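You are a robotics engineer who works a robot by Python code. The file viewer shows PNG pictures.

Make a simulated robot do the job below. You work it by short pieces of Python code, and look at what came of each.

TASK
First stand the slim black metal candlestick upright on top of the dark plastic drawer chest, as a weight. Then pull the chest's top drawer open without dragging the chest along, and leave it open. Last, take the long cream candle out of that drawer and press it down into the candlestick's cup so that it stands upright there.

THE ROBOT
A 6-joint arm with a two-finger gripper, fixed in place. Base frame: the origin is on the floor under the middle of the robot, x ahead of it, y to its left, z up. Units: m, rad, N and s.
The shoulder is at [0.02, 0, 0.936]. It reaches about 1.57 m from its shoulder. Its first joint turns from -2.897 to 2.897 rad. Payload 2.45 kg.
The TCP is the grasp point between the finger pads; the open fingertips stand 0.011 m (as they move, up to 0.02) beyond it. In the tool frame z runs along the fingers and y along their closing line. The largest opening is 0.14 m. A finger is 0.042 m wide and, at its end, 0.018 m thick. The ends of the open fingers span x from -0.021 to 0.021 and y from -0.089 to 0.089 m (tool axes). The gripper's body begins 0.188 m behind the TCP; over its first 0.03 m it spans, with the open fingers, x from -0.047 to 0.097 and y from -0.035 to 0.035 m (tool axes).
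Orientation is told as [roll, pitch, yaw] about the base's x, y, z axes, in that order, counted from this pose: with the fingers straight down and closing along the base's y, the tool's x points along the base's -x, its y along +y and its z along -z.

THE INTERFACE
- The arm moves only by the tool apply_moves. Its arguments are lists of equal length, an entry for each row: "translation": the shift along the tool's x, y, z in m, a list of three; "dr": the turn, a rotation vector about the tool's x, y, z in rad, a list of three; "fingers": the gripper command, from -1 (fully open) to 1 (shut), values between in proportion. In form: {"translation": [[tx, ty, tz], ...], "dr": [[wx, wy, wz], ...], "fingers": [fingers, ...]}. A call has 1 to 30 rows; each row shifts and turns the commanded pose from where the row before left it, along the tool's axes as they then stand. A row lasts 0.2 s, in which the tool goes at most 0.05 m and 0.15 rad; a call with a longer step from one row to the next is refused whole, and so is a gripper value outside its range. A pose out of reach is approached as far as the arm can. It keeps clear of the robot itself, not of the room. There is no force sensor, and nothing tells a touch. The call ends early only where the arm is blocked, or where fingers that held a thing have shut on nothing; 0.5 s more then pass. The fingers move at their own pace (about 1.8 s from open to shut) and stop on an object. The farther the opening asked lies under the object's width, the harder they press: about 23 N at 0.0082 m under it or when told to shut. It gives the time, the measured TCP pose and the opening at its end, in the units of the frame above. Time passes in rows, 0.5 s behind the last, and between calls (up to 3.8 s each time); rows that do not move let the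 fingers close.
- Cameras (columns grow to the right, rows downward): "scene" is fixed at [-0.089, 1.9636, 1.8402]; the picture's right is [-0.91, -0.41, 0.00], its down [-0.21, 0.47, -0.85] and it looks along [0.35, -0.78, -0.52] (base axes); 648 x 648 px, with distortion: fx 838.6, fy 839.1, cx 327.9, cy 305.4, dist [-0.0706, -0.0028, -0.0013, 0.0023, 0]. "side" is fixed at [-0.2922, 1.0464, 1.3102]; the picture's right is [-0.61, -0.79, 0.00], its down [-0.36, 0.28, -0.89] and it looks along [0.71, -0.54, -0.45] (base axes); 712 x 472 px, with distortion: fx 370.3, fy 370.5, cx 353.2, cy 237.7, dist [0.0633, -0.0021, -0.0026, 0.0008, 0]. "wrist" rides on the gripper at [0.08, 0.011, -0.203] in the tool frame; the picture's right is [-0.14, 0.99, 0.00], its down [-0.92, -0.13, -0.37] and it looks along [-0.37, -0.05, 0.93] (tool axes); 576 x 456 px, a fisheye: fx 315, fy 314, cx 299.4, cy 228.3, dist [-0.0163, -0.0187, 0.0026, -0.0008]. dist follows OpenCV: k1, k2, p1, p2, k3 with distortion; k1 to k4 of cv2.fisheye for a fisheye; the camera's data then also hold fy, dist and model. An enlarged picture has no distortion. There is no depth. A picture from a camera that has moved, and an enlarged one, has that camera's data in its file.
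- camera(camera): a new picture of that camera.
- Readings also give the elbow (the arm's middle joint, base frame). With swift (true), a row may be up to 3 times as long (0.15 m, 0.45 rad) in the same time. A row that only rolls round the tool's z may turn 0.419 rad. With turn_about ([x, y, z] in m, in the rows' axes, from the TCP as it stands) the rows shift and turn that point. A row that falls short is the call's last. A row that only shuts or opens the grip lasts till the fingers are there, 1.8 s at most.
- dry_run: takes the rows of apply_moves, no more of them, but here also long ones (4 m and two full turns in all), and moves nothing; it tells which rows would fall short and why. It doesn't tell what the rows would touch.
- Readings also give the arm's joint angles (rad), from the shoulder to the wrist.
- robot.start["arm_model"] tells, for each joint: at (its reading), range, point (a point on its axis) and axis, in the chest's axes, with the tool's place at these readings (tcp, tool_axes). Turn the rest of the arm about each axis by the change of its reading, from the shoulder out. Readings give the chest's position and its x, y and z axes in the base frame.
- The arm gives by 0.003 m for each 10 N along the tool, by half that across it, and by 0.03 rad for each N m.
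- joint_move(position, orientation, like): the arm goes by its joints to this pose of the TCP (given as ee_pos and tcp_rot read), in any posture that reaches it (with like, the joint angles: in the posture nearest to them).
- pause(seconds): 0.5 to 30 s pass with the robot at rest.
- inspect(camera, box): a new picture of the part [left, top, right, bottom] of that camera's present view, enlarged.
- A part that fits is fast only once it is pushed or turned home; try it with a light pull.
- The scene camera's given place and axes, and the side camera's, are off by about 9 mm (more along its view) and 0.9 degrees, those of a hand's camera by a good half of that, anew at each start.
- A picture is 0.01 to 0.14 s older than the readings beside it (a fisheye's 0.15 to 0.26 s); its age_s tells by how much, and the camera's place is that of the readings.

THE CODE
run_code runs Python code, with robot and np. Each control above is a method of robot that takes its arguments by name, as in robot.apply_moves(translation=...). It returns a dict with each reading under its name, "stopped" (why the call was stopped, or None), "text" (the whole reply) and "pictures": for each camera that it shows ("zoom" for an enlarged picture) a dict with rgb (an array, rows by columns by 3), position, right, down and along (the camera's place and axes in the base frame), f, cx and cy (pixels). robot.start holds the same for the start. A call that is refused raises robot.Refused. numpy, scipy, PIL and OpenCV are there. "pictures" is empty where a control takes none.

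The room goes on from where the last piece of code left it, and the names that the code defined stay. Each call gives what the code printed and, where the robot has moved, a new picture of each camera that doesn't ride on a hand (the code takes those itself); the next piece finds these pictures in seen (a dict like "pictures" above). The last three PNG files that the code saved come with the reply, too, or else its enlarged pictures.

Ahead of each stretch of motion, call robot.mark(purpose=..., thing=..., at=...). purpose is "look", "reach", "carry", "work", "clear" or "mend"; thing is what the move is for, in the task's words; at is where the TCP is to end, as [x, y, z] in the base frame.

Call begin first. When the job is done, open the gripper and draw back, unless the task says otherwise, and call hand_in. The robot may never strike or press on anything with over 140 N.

Request:
begin()

```text
The code runs in /workdir/runs/start0.
clock: 0.0
ee_pos: [0.0674, 0.5618, 1.2582]
tcp_rot: [0.0, 0.0, 0.0]
grip_width: 0.1398
joint angles: [-1.485, -0.047, 0.0, 1.813, 0.0, 1.375, 1.485]
elbow: [0.0204, 0.0135, 1.6368]
chest position: [-0.0003, -0.0003, 0.9359]
chest axes: [[1.0, 0.0, 0.0], [0.0, 1.0, -0.0001], [0.0, 0.0001, 1.0]]
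at 0 s; pictures: scene, side
```

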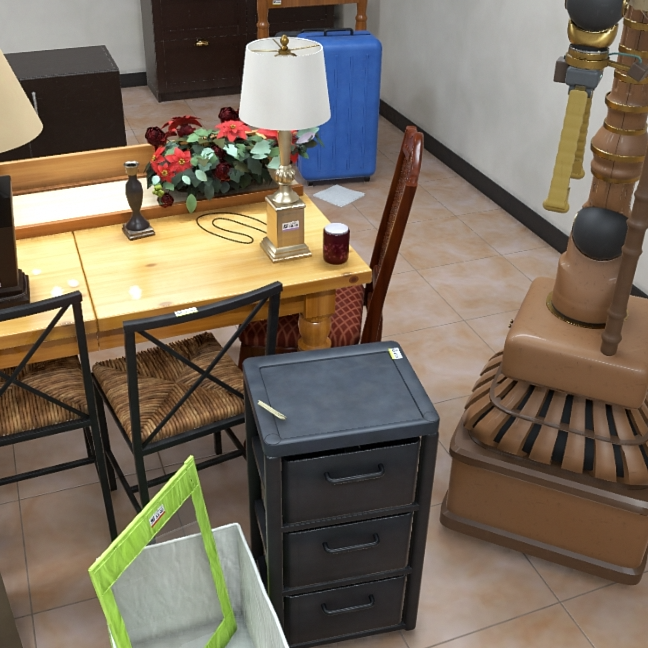

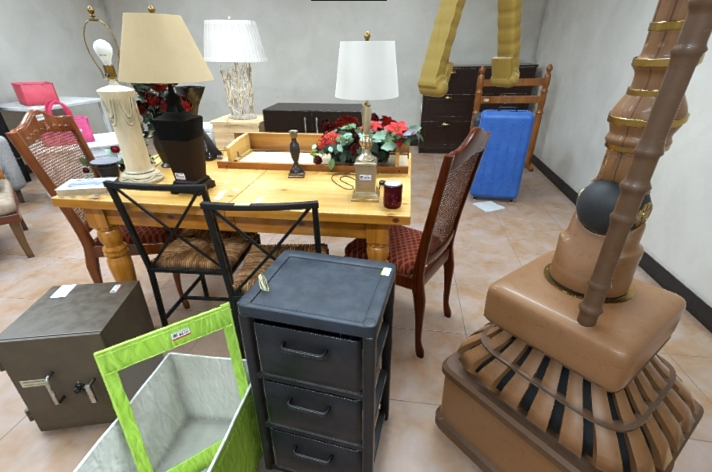

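```python
print(robot.start.keys())
print(robot.start['text'])
print(robot.start['arm_model'])
for k,v in robot.start['pictures'].items():
    print(k,{a:(b if a!='rgb' else b.shape) for a,b in v.items()})
from PIL import Image
def save(p,name):
    Image.fromarray(np.asarray(p['rgb']).astype(np.uint8)).save(name)
z1=robot.inspect(camera='scene',box=[85,145,195,255])['pictures']
print({k:{a:(b if a!='rgb' else b.shape) for a,b in v.items()} for k,v in z1.items()})
z2=robot.inspect(camera='side',box=[255,115,345,195])['pictures']
w=robot.camera(camera='wrist')['pictures']
print({k:{a:(b if a!='rgb' else b.shape) for a,b in v.items()} for k,v in w.items()})
save(z1['zoom'],'a.png');save(z2['zoom'],'b.png');save(w['wrist'],'c.png')
```

```text
dict_keys(['stopped', 'text', 'clock', 'ee_pos', 'tcp_rot', 'grip_width', 'joint angles', 'elbow', 'chest position', 'chest axes', 'pictures', 'arm_model'])
clock: 0.0
ee_pos: [0.0674, 0.5618, 1.2582]
tcp_rot: [0.0, 0.0, 0.0]
grip_width: 0.1398
joint angles: [-1.485, -0.047, 0.0, 1.813, 0.0, 1.375, 1.485]
elbow: [0.0204, 0.0135, 1.6368]
chest position: [-0.0003, -0.0003, 0.9359]
chest axes: [[1.0, 0.0, 0.0], [0.0, 1.0, -0.0001], [0.0, 0.0001, 1.0]]
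{'at': [-1.48597, -0.04765, 0.0, 1.81322, 0.0, 1.37602, 1.48597], 'range': [[-2.86234, 2.86234], [-1.46608, 2.05949], [0.0, 0.0], [0.03491, 2.56563], [-2.86234, 2.86234], [-2.00713, 2.00713], [-3.00197, 3.00197]], 'point': [[0.02, -0.0001, -0.2169], [0.02, -0.0001, 0.0003], [0.0191, -0.0101, 0.21], [0.0212, 0.0145, 0.7018], [0.0366, 0.1958, 0.7149], [0.0677, 0.5614, 0.6426], [0.0677, 0.5615, 0.5726]], 'axis': [[0.0, 0.0001, -1.0], [-0.9964, 0.0847, 0.0], [0.0, 0.0, 0.0], [-0.9964, 0.0847, 0.0], [0.0831, 0.9776, -0.1934], [-0.9964, 0.0847, -0.0001], [0.0001, 0.0001, -1.0]], 'slides': [False, False, False, False, False, False, False], 'tcp': [0.0678, 0.5615, 0.3226], 'tool_axes': [[-1.0, 0.0001, -0.0001], [0.0001, 1.0, 0.0001], [0.0001, 0.0001, -1.0]]}
scene {'position': array([-0.089 ,  1.9636,  1.8402]), 'right': array([-0.9129, -0.4082,  0.    ]), 'down': array([-0.2122,  0.4747, -0.8542]), 'along': array([ 0.3487, -0.7798, -0.52  ]), 'f': 838.6, 'cx': 327.9, 'cy': 305.4, 'fy': 839.1, 'dist': array([-0.0706, -0.0028, -0.0013,  0.0023,  0.    ]), 'model': 'radial', 'age_s': 0.067, 'rgb': (648, 648, 3)}
wrist {'position': array([-0.0134,  0.5717,  1.4597]), 'right': array([0.1378, 0.9905, 0.0011]), 'down': array([ 0.9205, -0.1284,  0.369 ]), 'along': array([ 0.3656, -0.0499, -0.9294]), 'f': 315.0, 'cx': 299.4, 'cy': 228.3, 'fy': 314.0, 'dist': array([-0.0163, -0.0187,  0.0026, -0.0008]), 'model': 'fisheye', 'age_s': 0.169, 'rgb': (456, 576, 3)}
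side {'position': array([-0.2922,  1.0464,  1.3102]), 'right': array([-0.6093, -0.7929,  0.    ]), 'down': array([-0.3587,  0.2757, -0.8918]), 'along': array([ 0.7071, -0.5434, -0.4524]), 'f': 370.3, 'cx': 353.2, 'cy': 237.7, 'fy': 370.5, 'dist': array([ 0.0633, -0.0021, -0.0026,  0.0008,  0.    ]), 'model': 'radial', 'age_s': 0.093, 'rgb': (472, 712, 3)}
{'zoom': {'position': array([-0.089 ,  1.9636,  1.8402]), 'right': array([-0.9129, -0.4082,  0.    ]), 'down': array([-0.2122,  0.4747, -0.8542]), 'along': array([ 0.3487, -0.7798, -0.52  ]), 'f': 4844.1, 'cx': 1417.7, 'cy': 936.9, 'age_s': 0.067, 'rgb': (648, 648, 3)}}
{'wrist': {'position': array([-0.0134,  0.5717,  1.4597]), 'right': array([0.1378, 0.9905, 0.0011]), 'down': array([ 0.9205, -0.1284,  0.369 ]), 'along': array([ 0.3656, -0.0499, -0.9294]), 'f': 315.0, 'cx': 299.4, 'cy': 228.3, 'fy': 314.0, 'dist': array([-0.0163, -0.0187,  0.0026, -0.0008]), 'model': 'fisheye', 'age_s': 0.169, 'rgb': (456, 576, 3)}}
at 0 s; pictures: a.png, b.png, c.png
```

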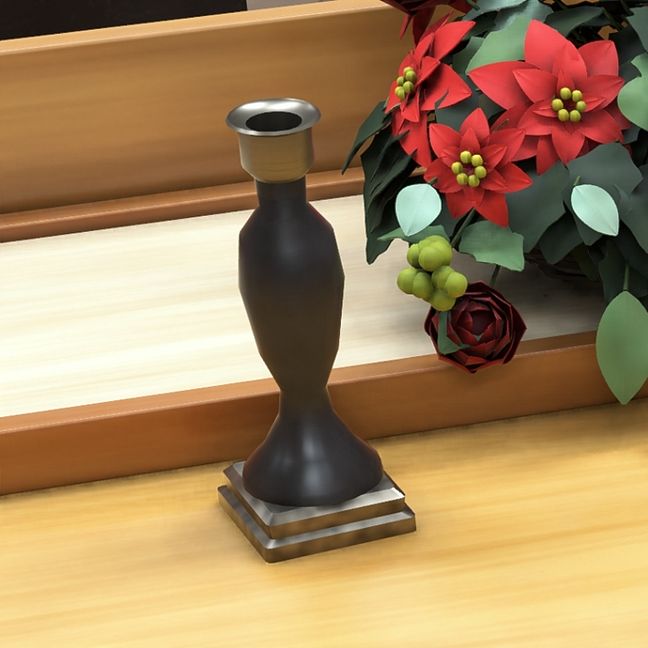

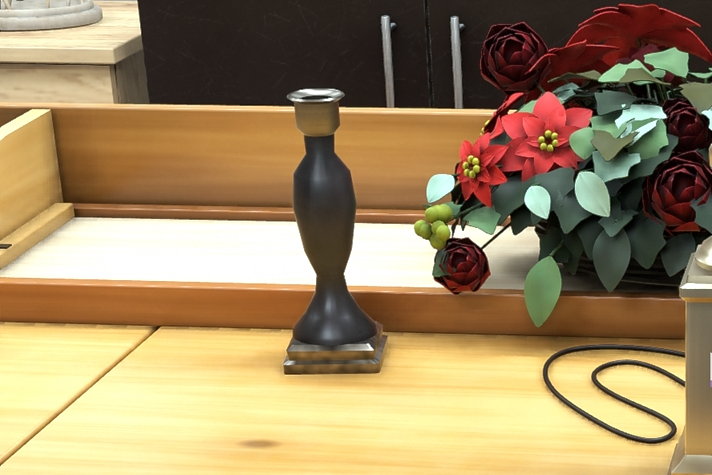

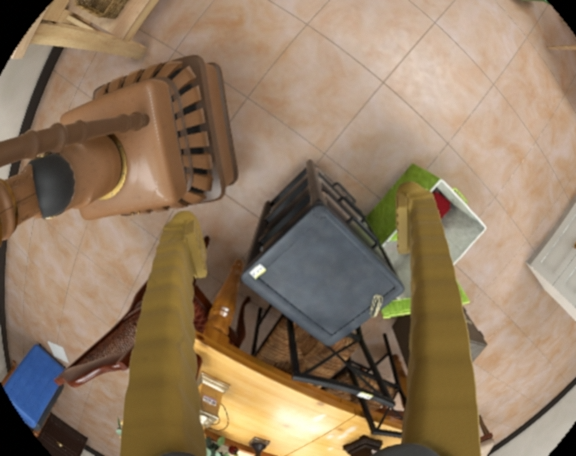

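```python
import cv2
from scipy.spatial.transform import Rotation as Rot
from scipy.optimize import least_squares
np.set_printoptions(precision=4,suppress=True,linewidth=150)
def Kof(p): return np.array([[p['f'],0,p['cx']],[0,p.get('fy',p['f']),p['cy']],[0,0,1.]])
def Rof(p):
    M=np.array([p['right'],p['down'],p['along']],float).T
    u,s,vt=np.linalg.svd(M); return u@vt
def nrm(p,uv):
    a=np.array(uv,float).reshape(1,1,2)
    if 'dist' in p:
        if p['model']=='fisheye': n=cv2.fisheye.undistortPoints(a,Kof(p),np.array(p['dist'],float))
        else: n=cv2.undistortPoints(a,Kof(p),np.array(p['dist'],float))
        return n.ravel()
    return np.array([(uv[0]-p['cx'])/p['f'],(uv[1]-p['cy'])/p.get('fy',p['f'])])
def ray(p,uv):
    n=nrm(p,uv); d=Rof(p)@np.array([n[0],n[1],1]); return np.array(p['position'],float),d/np.linalg.norm(d)
def proj(p,X):
    X=np.array(X,float).reshape(-1,3); c=(X-p['position'])@Rof(p)
    if 'dist' in p:
        if p['model']=='fisheye': uv,_=cv2.fisheye.projectPoints(c.reshape(-1,1,3),np.zeros(3),np.zeros(3),Kof(p),np.array(p['dist'],float))
        else: uv,_=cv2.projectPoints(c,np.zeros(3),np.zeros(3),Kof(p),np.array(p['dist'],float))
        return uv.reshape(-1,2).squeeze()
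    return np.c_[c[:,0]/c[:,2]*p['f']+p['cx'],c[:,1]/c[:,2]*p.get('fy',p['f'])+p['cy']].squeeze()
def tri(*obs):
    A=np.zeros((3,3));b=np.zeros(3);rs=[ray(p,uv) for p,uv in obs]
    for o,d in rs:
        M=np.eye(3)-np.outer(d,d);A+=M;b+=M@o
    X=np.linalg.solve(A,b)
    return X,np.array([np.linalg.norm(np.cross(X-o,d)) for o,d in rs])
def onz(p,uv,z):
    o,d=ray(p,uv);return o+d*(z-o[2])/d[2]
def zoom(cam,box,name=None):
    p=robot.inspect(camera=cam,box=[int(b) for b in box])['pictures']['zoom']
    if name: save(p,name)
    return p
cs1=z1['zoom'];cs2=z2['zoom'];w0=w['wrist']
S0=robot.start['pictures']['scene'];D0=robot.start['pictures']['side']
print(tri((cs1,(273,116)),(cs2,(316,95))))
ch1=zoom('scene',[225,310,465,550],'a.png')
ch2=zoom('side',[210,235,430,400],'b.png')
ch3=zoom('wrist',[215,150,425,360],'c.png')
```

```text
(array([1.324 , 0.1659, 0.9574]), array([0.0003, 0.0003]))
at 0 s; pictures: a.png, b.png, c.png
```

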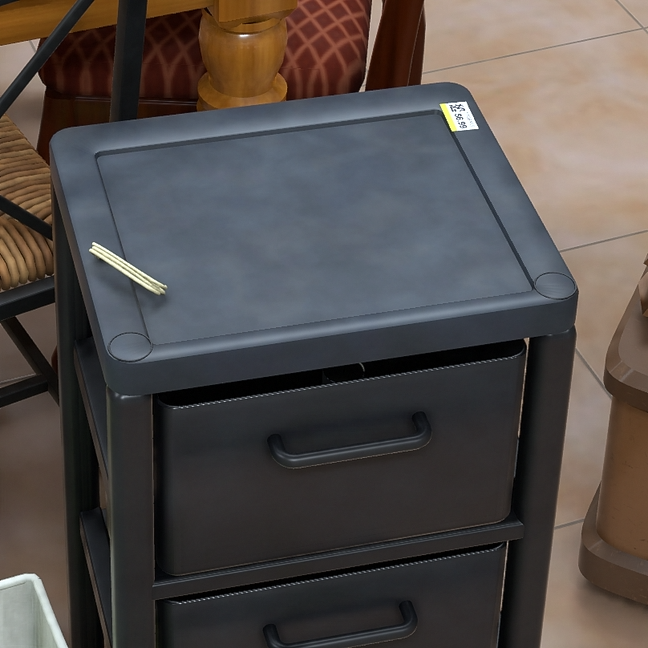

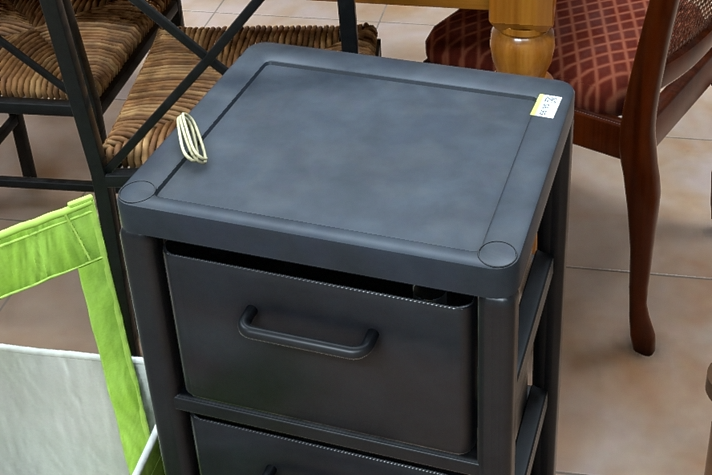

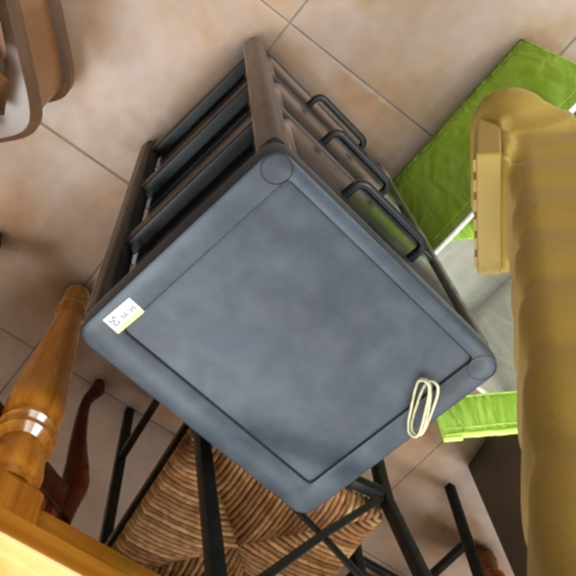

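```python
pts={'A':[(ch1,(555,286)),(ch2,(497.5,254)),(ch3,(277,168))],
'B':[(ch1,(130,347)),(ch2,(137,191.5)),(ch3,(482,367))],
'C':[(ch1,(96,153)),(ch2,(268,62)),(ch3,(310,482))],
'D':[(ch1,(459,116)),(ch2,(545.5,106)),(ch3,(123.5,316))]}
for k,v in pts.items(): print(k,tri(*v),tri(*v[:2]))
t1=zoom('scene',[230,160,380,310],'a.png')
t2=zoom('side',[310,140,430,220],'b.png')
t3=zoom('wrist',[170,340,310,455],'c.png')
```

```text
A (array([0.2641, 0.5831, 0.7021]), array([0.0206, 0.0123, 0.0169])) (array([0.2971, 0.5397, 0.6639]), array([0.0002, 0.0002]))
B (array([0.5421, 0.7909, 0.699 ]), array([0.0184, 0.0121, 0.0178])) (array([0.5738, 0.7672, 0.6767]), array([0.0022, 0.0022]))
C (array([0.6872, 0.5738, 0.6959]), array([0.0195, 0.0137, 0.0195])) (array([0.7262, 0.5391, 0.6722]), array([0.001, 0.001]))
D (array([0.4179, 0.3893, 0.699 ]), array([0.0199, 0.0128, 0.0177])) (array([0.4553, 0.3389, 0.6657]), array([0.0016, 0.0016]))
at 0 s; pictures: a.png, b.png, c.png
```

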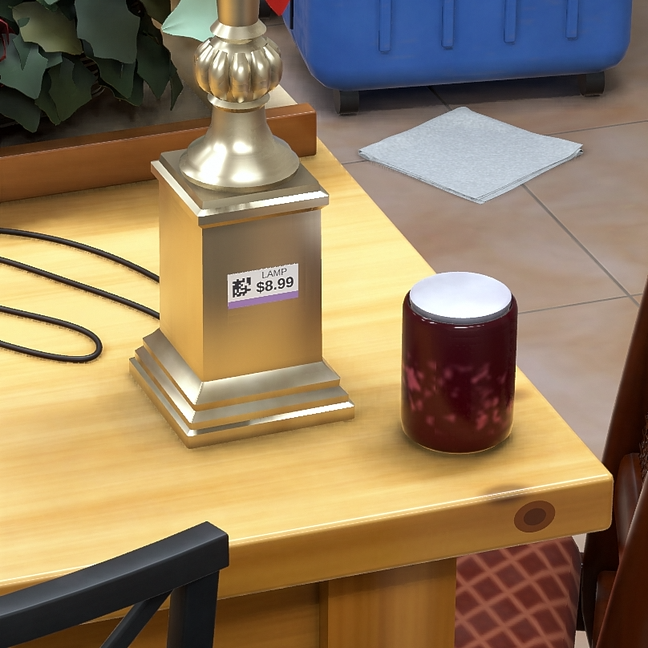

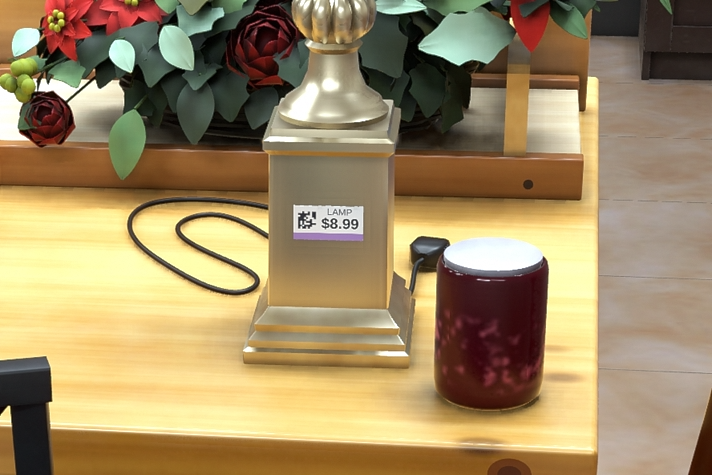

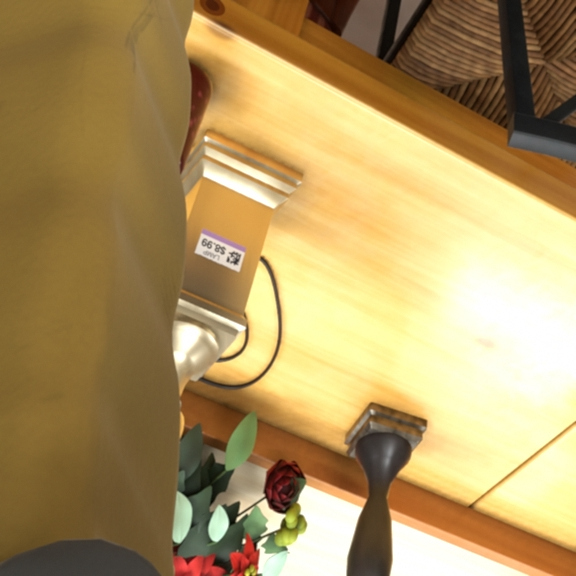

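```python
g1=zoom('scene',[510,120,620,230],'a.png')
g2=zoom('side',[405,20,535,110],'b.png')
g3=zoom('wrist',[150,100,460,345],'c.png')
tcp=np.array(robot.start['ee_pos'])
for p in (g1,g2,g3):
    print(proj(p,[tcp+[sx*.021,sy*.07,-.011] for sy in(-1,1) for sx in (-1,1)]))
```

```text
[[483.2306 370.3537]
 [346.1368 348.7904]
 [405.1342 545.4118]
 [258.2281 520.3576]]
[[560.9861 379.3322]
 [434.5955 367.002 ]
 [236.6188 417.702 ]
 [110.263  401.3989]]
[[116.9284 271.0754]
 [139.1303 353.3467]
 [429.9548 228.8829]
 [432.0821 316.4289]]
at 0 s; pictures: a.png, b.png, c.png
```

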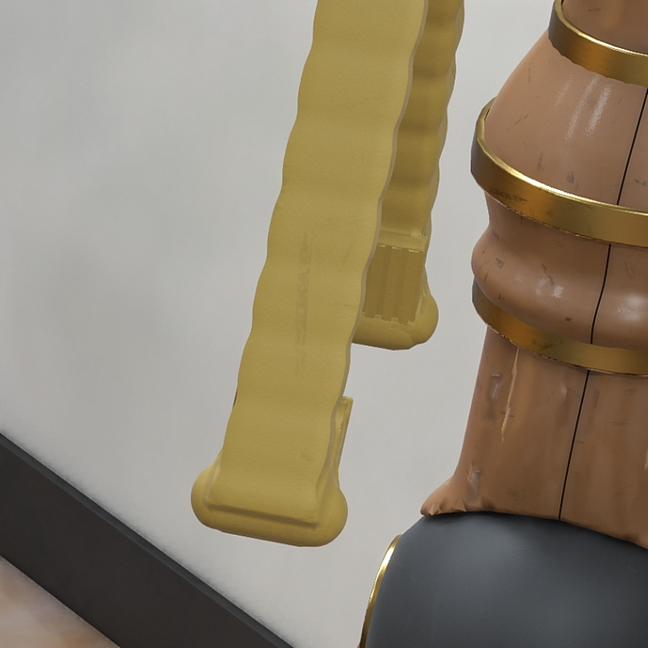

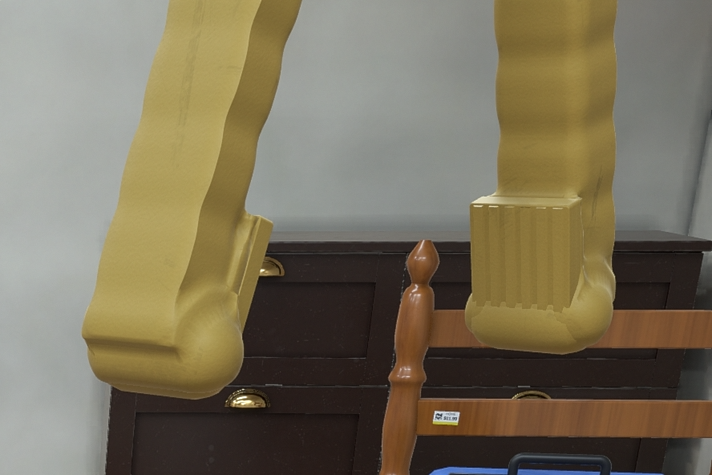

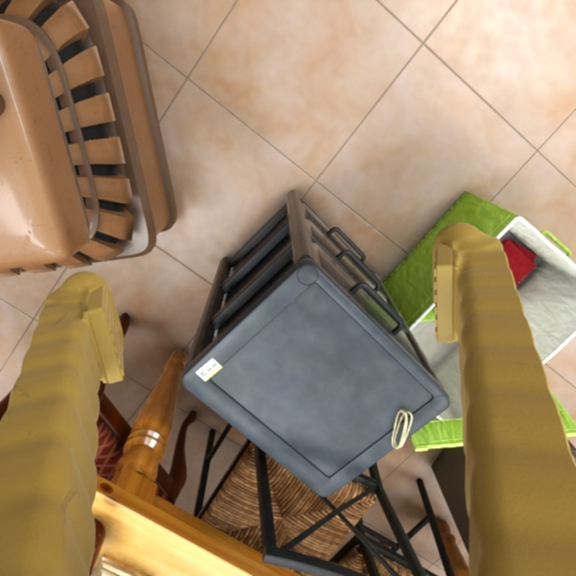

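```python
f1=zoom('scene',[380,430,598,648],'a.png')
f2=zoom('side',[330,290,600,470],'b.png')
f3=zoom('wrist',[220,40,420,200],'c.png')
for uv in [(316,180),(424,43),(537,150),(187,77)]:
    X=onz(g3,uv,0);print(X,proj(f1,X),proj(f2,X),proj(f3,X))
```

```text
[0.2074 0.662  0.    ] [156.0574 678.382 ] [ 64.8073 623.4194] [284.5569 417.3399]
[-0.1046  0.9808  0.    ] [ 437.0454 1200.6518] [ -16.9893 1278.7862] [446.9703 211.3156]
[0.2108 1.2896 0.    ] [-145.5403 1450.7569] [-544.5313 1148.8747] [616.9028 372.2251]
[-0.1103  0.3482  0.    ] [595.3374 526.1814] [464.9291 685.6956] [ 90.5632 262.4457]
at 0 s; pictures: a.png, b.png, c.png
```

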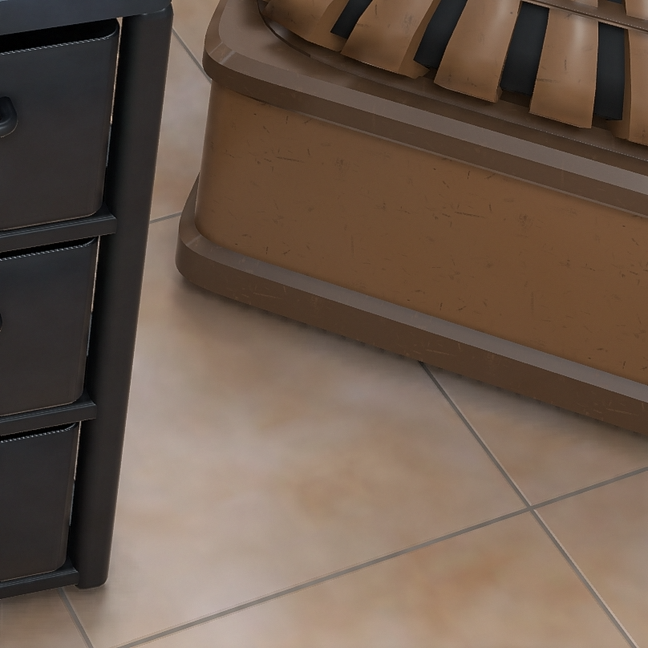

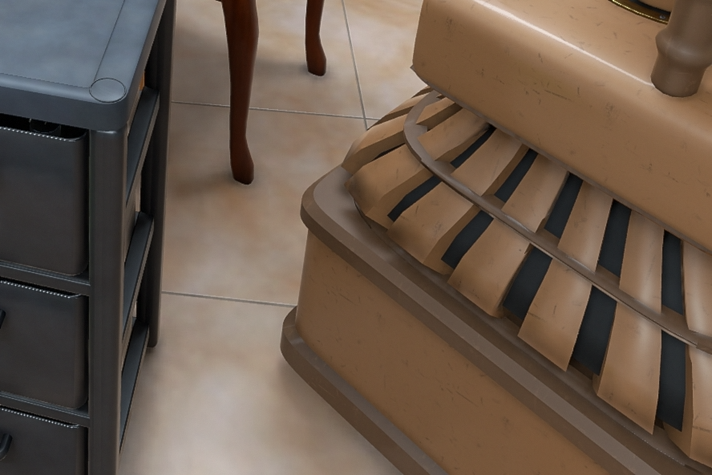

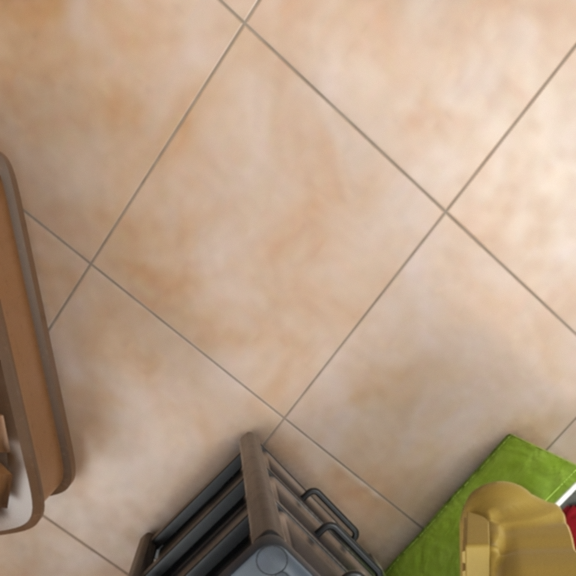

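```python
f4=zoom('scene',[380,200,560,380],'a.png')
f5=zoom('side',[440,180,620,300],'b.png')
f6=zoom('scene',[0,448,200,648],'c.png')
```

```text
at 0 s; pictures: a.png, b.png, c.png
```

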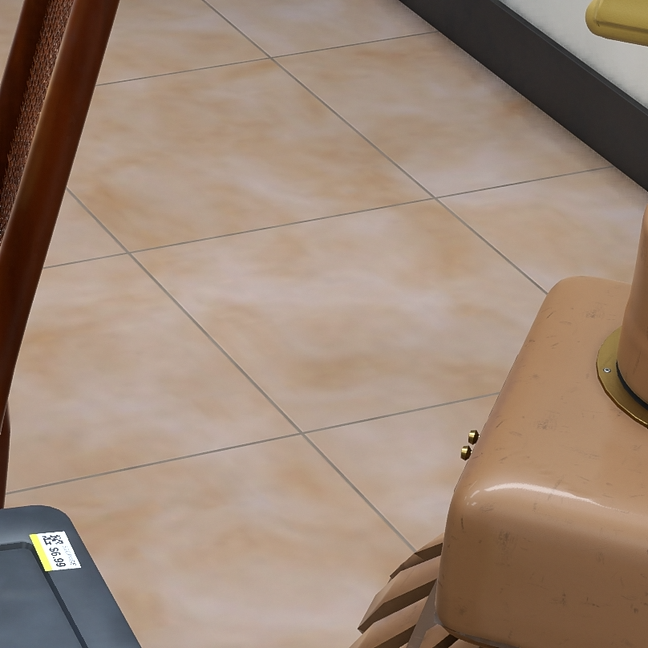

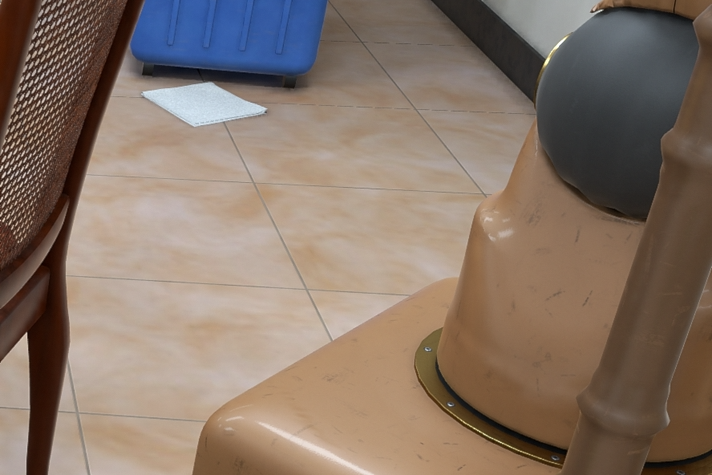

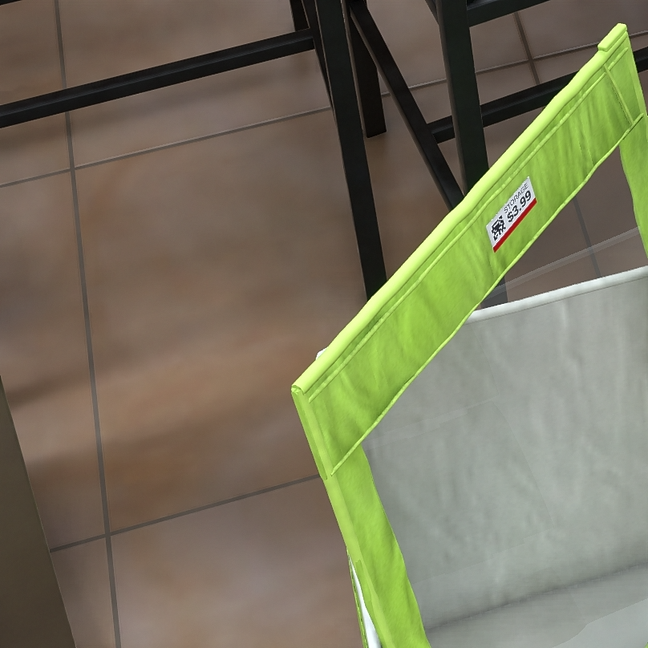

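```python
R0=np.diag([-1.,1,-1])
def Rtool(rpy): return Rot.from_euler('xyz',rpy).as_matrix()@R0
def rpy_of(R): return Rot.from_matrix(R@R0.T).as_euler('xyz')
state=dict(robot.start)
def tag(p,cam,st=None):
    p['cam']=cam
    st=st or state
    p['tcp']=np.array(st['ee_pos']);p['Rt']=Rtool(st['tcp_rot']); return p
for p in (cs1,ch1,t1,g1,f1,f4,f6,S0): tag(p,'scene')
for p in (cs2,ch2,t2,g2,f2,f5,D0): tag(p,'side')
for p in (ch3,t3,g3,f3,w0): tag(p,'wrist')
def zoom(cam,box,name=None):
    p=robot.inspect(camera=cam,box=[int(b) for b in box])['pictures']['zoom']
    if name: save(p,name)
    return tag(p,cam)
def shot(cam,name=None):
    p=robot.camera(camera=cam)['pictures'][cam]
    if name: save(p,name)
    return tag(p,cam)
floor=[(f3,(284.5,417.3)),(f3,(446.5,211.3)),(f3,(90.5,262.7)),(f3,(245,22.5)),(g3,(537,150)),
(f1,(530,508.5)),(f2,(364.5,118)),(f4,(302,433)),(f4,(129.5,253)),(f4,(435.5,198)),(f4,(271,58)),
(f5,(77.5,412.5)),(f5,(306.5,289)),(f5,(253.5,182.5)),(f5,(416,109)),(f5,(362,42)),(f6,(73,168.5)),(f6,(108,535)),(f6,(531,60))]
e1=np.array([-1,1,0])/2**.5;e2=np.array([-1,-1,0])/2**.5
fl=[]
for p,uv in floor:
    X=onz(p,uv,0)-[.2074,.662,0];ij=np.array([X@e1,X@e2])/.447;fl.append((p,uv,np.round(ij)));print(p['cam'],ij)
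pts['cup']=[(cs1,(273,116)),(cs2,(316,95))]
pts['lab1']=[(t1,(228,308.5)),(t2,(293,239.5)),(t3,(246,247.5))]
pts['lab2']=[(t1,(298.5,264)),(t2,(364,206.5)),(t3,(195,252.5))]
pts['dowel']=[(t1,(534.5,516)),(t3,(212.5,5))]
pts['lb']=[(t1,(188,449)),(t2,(243.5,363))]
pts['csL']=[(cs1,(268,562)),(cs2,(284,374)),(t3,(427,420.5))]
pts['csR']=[(cs1,(416,530)),(cs2,(380.5,372.5)),(t3,(372,402))]
pts['jar']=[(t1,(460.5,295)),(t2,(493,254))]
pts['paper1']=[(t1,(464.5,107)),(f5,(210,82))]
pts['paper2']=[(t1,(359,151)),(f5,(141,93))]
known=[(g1,(269,508),[0,.0795,.002]),(g1,(366,313),[0,-.0795,.002]),(g2,(162,355),[0,.0795,.002]),(g2,(539,316),[0,-.0795,.002])]
CAL={c:np.zeros(6) for c in('scene','side','wrist')}
def cor(p,cal=None):
    c=(cal or CAL)[p['cam']];R=Rof(p);q=dict(p)
    q['position']=np.array(p['position'])+R@c[3:]
    R2=R@Rot.from_rotvec(c[:3]).as_matrix();q['right'],q['down'],q['along']=R2.T
    return q
def angres(p,uv,X,cal):
    q=cor(p,cal);o,d=ray(q,uv);v=X-o;v=v/np.linalg.norm(v);return (v-d)
def BA():
    names=list(pts)
    x0=np.r_[np.concatenate([CAL[c] for c in('scene','side','wrist')]),.2074,.662,0,.447,np.concatenate([tri(*[(cor(p),uv) for p,uv in pts[n]])[0] for n in names])]
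    def res(x):
        cal={'scene':x[:6],'side':x[6:12],'wrist':x[12:18]};r=[]
        for c,s in(('scene',1),('side',1),('wrist',.55)):
            r+=list(cal[c][:3]/(.009*s))+list(cal[c][3:]/(np.array([.005,.005,.009])*s))
        sg={'scene':.0005,'side':.0007,'wrist':.0015}
        Rz=Rot.from_rotvec([0,0,x[20]]).as_matrix()
        for p,uv,ij in fl:
            X=np.array([x[18],x[19],0])+Rz@(e1*ij[0]+e2*ij[1])*x[21];r+=list(angres(p,uv,X,cal)/sg[p['cam']])
        for i,n in enumerate(names):
            for p,uv in pts[n]: r+=list(angres(p,uv,x[22+3*i:25+3*i],cal)/sg[p['cam']])
        for p,uv,Xt in known: r+=list(angres(p,uv,p['tcp']+p['Rt']@np.array(Xt),cal)/(3*sg[p['cam']]))
        return np.array(r)
    s=least_squares(res,x0,loss='soft_l1',x_scale=.01);x=s.x
    CAL.update({'scene':x[:6],'side':x[6:12],'wrist':x[12:18]})
    print(CAL,x[18:22],'rms',np.sqrt(np.mean(s.fun**2)),np.abs(s.fun).max(),np.abs(s.fun).argmax())
    cov=np.linalg.inv(s.jac.T@s.jac);sd=np.sqrt(np.diag(cov))
    P={n:x[22+3*i:25+3*i] for i,n in enumerate(names)}
    for i,n in enumerate(names): print(n,P[n],sd[22+3*i:25+3*i])
    return P
P=BA()
def T(*obs): return tri(*[(cor(p),uv) for p,uv in obs])
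def Z(p,uv,z): return onz(cor(p),uv,z)
def PJ(p,X): return proj(cor(p),X)
```

```text
wrist [0.     0.0002]
wrist [ 0.9967 -0.0093]
wrist [0.0053 0.9985]
wrist [1.0026 0.9897]
wrist [ 0.9875 -0.9982]
scene [-0.0785  0.8995]
side [-2.0757  1.034 ]
scene [-3.0942  1.897 ]
scene [-4.1107  1.9041]
scene [-4.0909  2.887 ]
scene [-5.111   2.8946]
side [-3.089   1.0444]
side [-4.1197  2.0688]
side [-5.1473  2.0797]
side [-6.1944  3.1205]
side [-7.2341  3.1347]
scene [-2.1363 -2.0973]
scene [-1.11   -2.0912]
scene [-2.1229 -1.0883]
{'scene': array([-0.0065,  0.0149, -0.0145, -0.0031,  0.0002, -0.0023]), 'side': array([-0.006 , -0.0102,  0.0043, -0.0003,  0.0033, -0.0071]), 'wrist': array([-0.0049,  0.0024, -0.0041,  0.0001,  0.0023,  0.003 ])} [ 0.2176  0.6623 -0.0005  0.4449] rms 0.326892184505233 1.6606201039202795 1
A [0.2538 0.5901 0.7039] [0.0019 0.0024 0.0018]
B [0.527  0.7989 0.7034] [0.0024 0.003  0.0017]
C [0.6682 0.5855 0.702 ] [0.0028 0.0033 0.0019]
D [0.4039 0.4016 0.7043] [0.0024 0.0028 0.0019]
cup [1.2454 0.2281 0.9672] [0.0049 0.0055 0.0022]
lab1 [0.8054 0.19   0.8423] [0.0036 0.004  0.0019]
lab2 [0.7734 0.1567 0.8657] [0.0036 0.004  0.0018]
dowel [0.6032 0.178  0.7405] [0.0032 0.0041 0.0026]
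lb [0.8164 0.2245 0.7592] [0.0038 0.0043 0.0021]
csL [1.2382 0.2796 0.7586] [0.0047 0.0053 0.0024]
csR [1.194  0.219  0.7585] [0.0047 0.0053 0.0024]
jar [0.6757 0.1313 0.854 ] [0.0036 0.0042 0.0019]
paper1 [ 1.53   -1.9195  0.013 ] [0.0143 0.0224 0.0096]
paper2 [ 1.6007 -1.7556  0.0043] [0.0138 0.0204 0.0092]
at 0 s; pictures: none, as the robot has not moved
```

```python
h1=zoom('scene',[310,435,400,525],'a.png')
h2=zoom('side',[260,320,350,380],'b.png')
h3=zoom('wrist',[320,195,390,265],'c.png')
U=P['B']-P['A'];U[2]=0;U/=np.linalg.norm(U);N=np.array([-U[1],U[0],0]);O=(P['A']+P['B'])/2;O[2]=0
def CH(X): X=np.array(X);return np.array([(X-O)@U,(X-O)@N,X[2]])
def WC(u,n,z): return O+U*u+N*n+np.array([0,0,z])
print(U,N,O,[CH(P[k]) for k in 'ABCD'])
def onplane(p,uv,X0,n):
    o,d=ray(cor(p),uv);return o+d*((X0-o)@n)/(d@n)
c=P['cup'];n=c-np.array(cs2['position']);n[2]=0;n/=np.linalg.norm(n)
for name,l,r,v in [('rim',286.5,345,95),('hole',297,335,95),('cuptop',294,339,105),('cupbot',296,340,125),('neck',304,334,142),('neckb',305,335,153),('sh',294,350,173),('belly',293,356,203),('low',303,352,248),('waist',316,345,275),('bell',293,378,330)]:
    a=onplane(cs2,(l,v),c,n);b=onplane(cs2,(r,v),c,n);print(name,(a+b)/2,np.linalg.norm(a-b))
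print('lamp top',T((S0,(284,36)),(D0,(367,32))))
print('chair r',T((S0,(280,283)),(D0,(317,202))),'chair l',T((S0,(124,323)),(D0,(201,203))))
print('chair2 r',T((S0,(80,293)),(D0,(206,185))))
g=T((S0,(191,457)),(D0,(228,303)));print('green top',g,CH(g[0]))
g=T((S0,(90,570)),(D0,(95,354)));print('green top2',g,CH(g[0]))
g=T((S0,(238,524)),(D0,(246,360)));print('bin',g,CH(g[0]))
```

```text
[0.7945 0.6072 0.    ] [-0.6072  0.7945  0.    ] [0.3904 0.6945 0.    ] [array([-0.1719,  0.    ,  0.7039]), array([0.1719, 0.    , 0.7034]), array([ 0.1545, -0.2552,  0.702 ]), array([-0.1671, -0.2408,  0.7043])]
rim [1.2455 0.2282 0.9671] 0.04408785767161158
hole [1.2454 0.2281 0.9671] 0.028639187141966314
cuptop [1.2455 0.2283 0.9596] 0.03398301750327829
cupbot [1.2456 0.2283 0.9445] 0.03336431105699874
neck [1.2457 0.2286 0.9316] 0.0228272217515622
neckb [1.2457 0.2285 0.9232] 0.02287968300965272
sh [1.2455 0.2282 0.9078] 0.042889226343257696
belly [1.2455 0.2282 0.8845] 0.04855479182982098
low [1.2457 0.2286 0.849 ] 0.038121764829992535
waist [1.2454 0.2281 0.8274] 0.02269453182427974
bell [1.2452 0.2276 0.7825] 0.06731572927091745
lamp top (array([0.819 , 0.1478, 1.3413]), array([0.0002, 0.0002]))
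chair r (array([0.6739, 0.4676, 0.8625]), array([0.0008, 0.0008])) chair l (array([0.8975, 0.7662, 0.8624]), array([0.0019, 0.0019]))
chair2 r (array([1.0693, 0.6965, 0.8583]), array([0.001, 0.001]))
green top (array([0.7411, 0.7871, 0.5636]), array([0.0006, 0.0006])) [ 0.3348 -0.1393  0.5636]
green top2 (array([0.7492, 1.1466, 0.5596]), array([0.0003, 0.0003])) [0.5596 0.1414 0.5596]
bin (array([0.6228, 0.7962, 0.4126]), array([0.0006, 0.0006])) [ 0.2464 -0.0603  0.4126]
at 0 s; pictures: a.png, b.png, c.png
```

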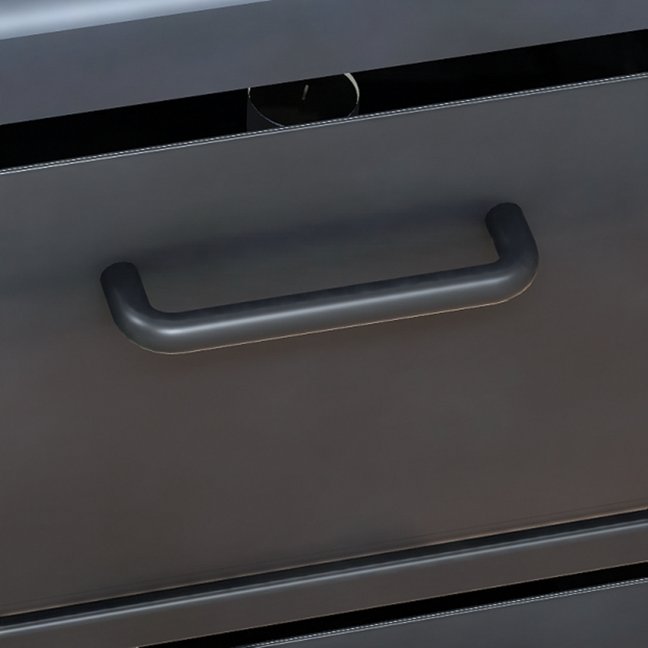

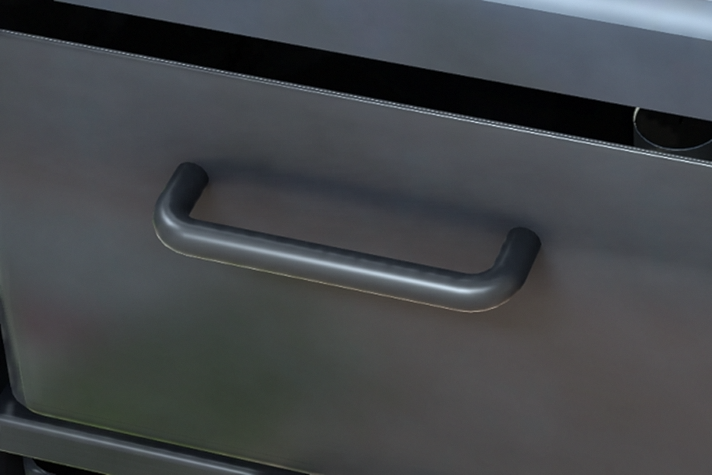

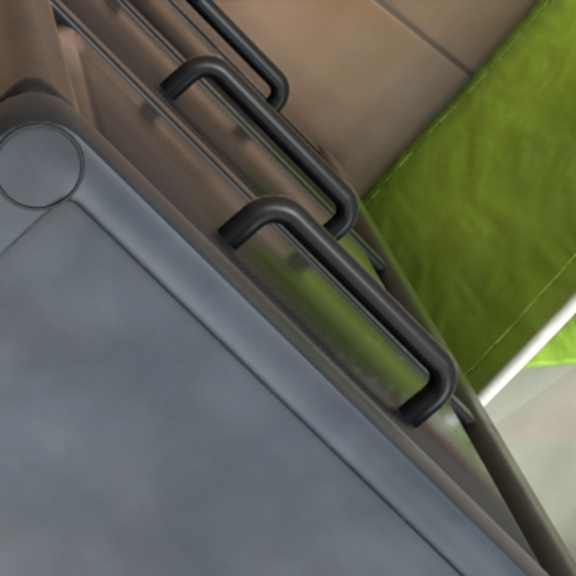

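```python
hl=T((h1,(118,275)),(h2,(193,175)),(h3,(409,417)));hr=T((h1,(503,214)),(h2,(524,239)),(h3,(227,240)))
print(hl,CH(hl[0]),hr,CH(hr[0]))
zz=(hl[0][2]+hr[0][2])/2
for p,uv in[(h1,(200,330)),(h1,(470,287)),(h2,(220,244)),(h2,(440,288)),(h3,(310,235)),(h3,(420,341))]: print(CH(Z(p,uv,zz)))
print('bar dia',np.linalg.norm(onplane(h1,(330,290),WC(0,.05,zz),np.array(h1['along']))-onplane(h1,(335,328),WC(0,.05,zz),np.array(h1['along']))))
nf=CH(hl[0])[1]
for uv in[(162,250),(470,307),(190,395),(465,455)]: print('front',CH(onplane(ch2,uv,WC(0,nf,0),N)))
for uv in[(85,330),(303,512),(495,368),(277,152),(407,430),(420,380),(438,390),(420,437),(290,183),(472,355),(127,333)]: print('top',CH(Z(ch3,uv,.70)))
print('tealight',CH(T((h1,(304,96)),(h2,(680,122)))[0]))
import inspect
print([m for m in dir(robot) if not m.startswith('_')])
for m in ('apply_moves','dry_run','joint_move','mark'):
    try: print(m,inspect.signature(getattr(robot,m)),getattr(robot,m).__doc__)
    except Exception as e: print(e)
```

```text
(array([0.4296, 0.742 , 0.5994]), array([0.0002, 0.0003, 0.0002])) [0.06   0.0139 0.5994] (array([0.3348, 0.6687, 0.5996]), array([0.0001, 0.0002, 0.0002])) [-0.0599  0.0133  0.5996]
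[0.0419 0.0417 0.5995]
[-0.0413  0.0413  0.5995]
[0.037  0.0418 0.5995]
[-0.0407  0.0414  0.5995]
[-0.0362  0.0397  0.5995]
[0.0352 0.0411 0.5995]
bar dia 0.011357464657292543
front [0.1462 0.0139 0.6512]
front [-0.1514  0.0139  0.6523]
front [0.1418 0.0139 0.4652]
front [-0.1464  0.0139  0.4669]
top [-0.1847 -0.2881  0.7   ]
top [ 0.1845 -0.2939  0.7   ]
top [0.1854 0.009  0.7   ]
top [-0.1835  0.0116  0.7   ]
top [ 0.1805 -0.1196  0.7   ]
top [ 0.1365 -0.0629  0.7   ]
top [ 0.1623 -0.0569  0.7   ]
top [ 0.1995 -0.1152  0.7   ]
top [-0.1493 -0.0023  0.7   ]
top [0.1526 0.0012 0.7   ]
top [-0.1483 -0.2574  0.7   ]
tealight [-0.0542 -0.1817  0.4796]
['Refused', 'start']
apply_moves (**given) None
dry_run (**given) None
joint_move (**given) None
mark (**given) None
at 0 s; pictures: none, as the robot has not moved
```

```python
l1=zoom('scene',[200,20,370,190],'a.png')
l2=zoom('side',[70,0,430,240],'b.png')
l3=zoom('scene',[428,0,648,220],'c.png')
```

```text
at 0 s; pictures: a.png, b.png, c.png
```

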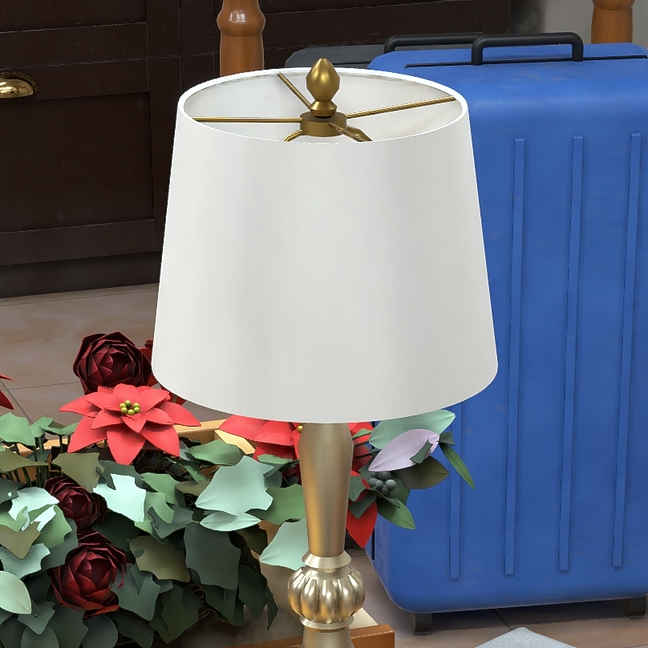

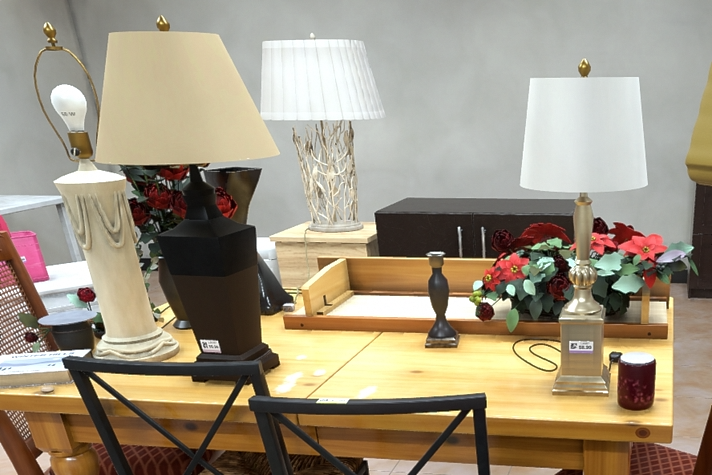

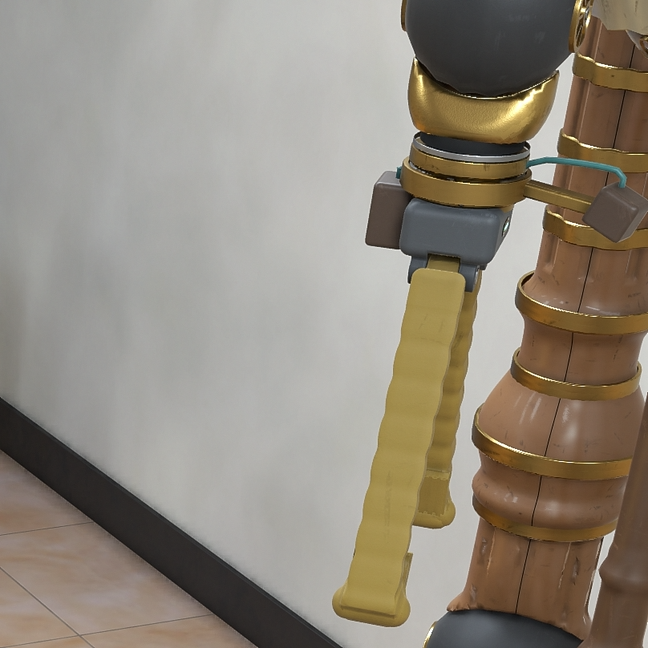

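```python
def width(p,l,r,c):
    n=np.array(c)-np.array(p['position']);n[2]=0;n/=np.linalg.norm(n)
    a=onplane(p,l,np.array(c),n);b=onplane(p,r,np.array(c),n);return (a+b)/2,np.linalg.norm(a-b)
L1=T((l1,(323,59)),(l2,(585,58)))[0];print(L1)
print('shade top',width(l1,(178,108),(468,103),L1),width(l2,(531,77),(639,77),L1))
print('shade bot',width(l1,(152,362),(498,362),L1),width(l2,(520,186),(647,185),L1))
L2=Z(l2,(236,362),.76);print('lamp2',L2)
print('shade2',width(l2,(96,158),(279,153),L2),width(l2,(108,33),(218,34),L2),width(l2,(158,235),(255,228),L2))
print('lamp2 base',Z(l2,(192,380),.758),Z(l2,(279,364),.758),Z(S0,(30,303),.758))
print('shade2 edge scene',width(S0,(43,125),(42,125),L2))
Wc=np.array([.0677,.5614,1.578])
print('wrist',width(l3,(405,20),(590,25),Wc),width(l3,(408,88),(558,92),Wc),width(l3,(402,175),(530,185),Wc),width(l3,(366,240),(645,220),Wc))
print('upper',width(l3,(472,430),(648,450),[.02,0,1.1]),width(l3,(516,290),(648,305),[.02,0,1.1]),width(D0,(577,205),(650,212),[.02,0,.93]),width(D0,(608,118),(685,122),[.02,0,.93]),width(D0,(648,25),(698,26),[.02,0,.93]))
print('berries',T((cs1,(432,272)),(cs2,(435,226))),'leaf',T((cs1,(418,208)),(cs2,(440,187))),'poins',T((cs1,(405,85)),(cs2,(490,125))),T((cs1,(468,168)),(cs2,(472,166))))
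print('pole',T((S0,(609,352)),(D0,(587,322))), T((S0,(640,222)),(D0,(640,180))))
print('table edge',Z(t1,(612,478),.758),Z(S0,(96,318),.758))
print('tray front',Z(cs2,(156,326),.758),Z(cs2,(600,337),.758))
w1=zoom('wrist',[0,60,200,260],'a.png')
w2=zoom('wrist',[280,310,430,455],'b.png')
```

```text
[0.8181 0.1464 1.3441]
shade top (array([0.8185, 0.1465, 1.3146]), np.float64(0.18422442880562184)) (array([0.8179, 0.1461, 1.3163]), np.float64(0.18304039362177274))
shade bot (array([0.8183, 0.1464, 1.1465]), np.float64(0.22938555382944414)) (array([0.8187, 0.1471, 1.1429]), np.float64(0.2286404520945702))
lamp2 [1.4092 0.6607 0.76  ]
shade2 (array([1.4094, 0.6618, 1.1866]), np.float64(0.3297384319724104)) (array([1.4097, 0.6632, 1.3945]), np.float64(0.18406314508812383)) (array([1.4094, 0.6617, 1.0418]), np.float64(0.1845686896109248))
lamp2 base [1.3556 0.7671 0.758 ] [1.3415 0.5879 0.758 ] [1.2675 0.6612 0.758 ]
shade2 edge scene (array([1.2773, 0.5091, 1.1634]), np.float64(0.002303246091127246))
wrist (array([0.0662, 0.5612, 1.5668]), np.float64(0.09524694057940188)) (array([0.0671, 0.5613, 1.5314]), np.float64(0.0783987695225347)) (array([0.0673, 0.5614, 1.4827]), np.float64(0.06872818732063901)) (array([0.0427, 0.5586, 1.4573]), np.float64(0.14800086093844542))
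upper (array([0.0201, 0.    , 1.1457]), np.float64(0.13565584953146784)) (array([0.0261, 0.0003, 1.2617]), np.float64(0.09869983953296414)) (array([ 0.0188, -0.0004,  0.9298]), np.float64(0.1460871109765595)) (array([ 0.0172, -0.0008,  1.1424]), np.float64(0.13343802496922286)) (array([0.029 , 0.0027, 1.3205]), np.float64(0.07803505847084047))
berries (array([1.2275, 0.1401, 0.8563]), array([0.0005, 0.0005])) leaf (array([1.2437, 0.124 , 0.8815]), array([0., 0.])) poins (array([1.3076, 0.0349, 0.9055]), array([0.0028, 0.0028])) (array([1.2262, 0.1037, 0.8984]), array([0.0001, 0.0001]))
pole (array([-0.0621,  0.1778,  0.7077]), array([0.0015, 0.0015])) (array([-0.0652,  0.1931,  1.0633]), array([0.0041, 0.0041]))
table edge [0.5671 0.1425 0.758 ] [1.0781 0.6459 0.758 ]
tray front [1.4222 0.3026 0.758 ] [1.1624 0.0275 0.758 ]
at 0 s; pictures: a.png, b.png
```

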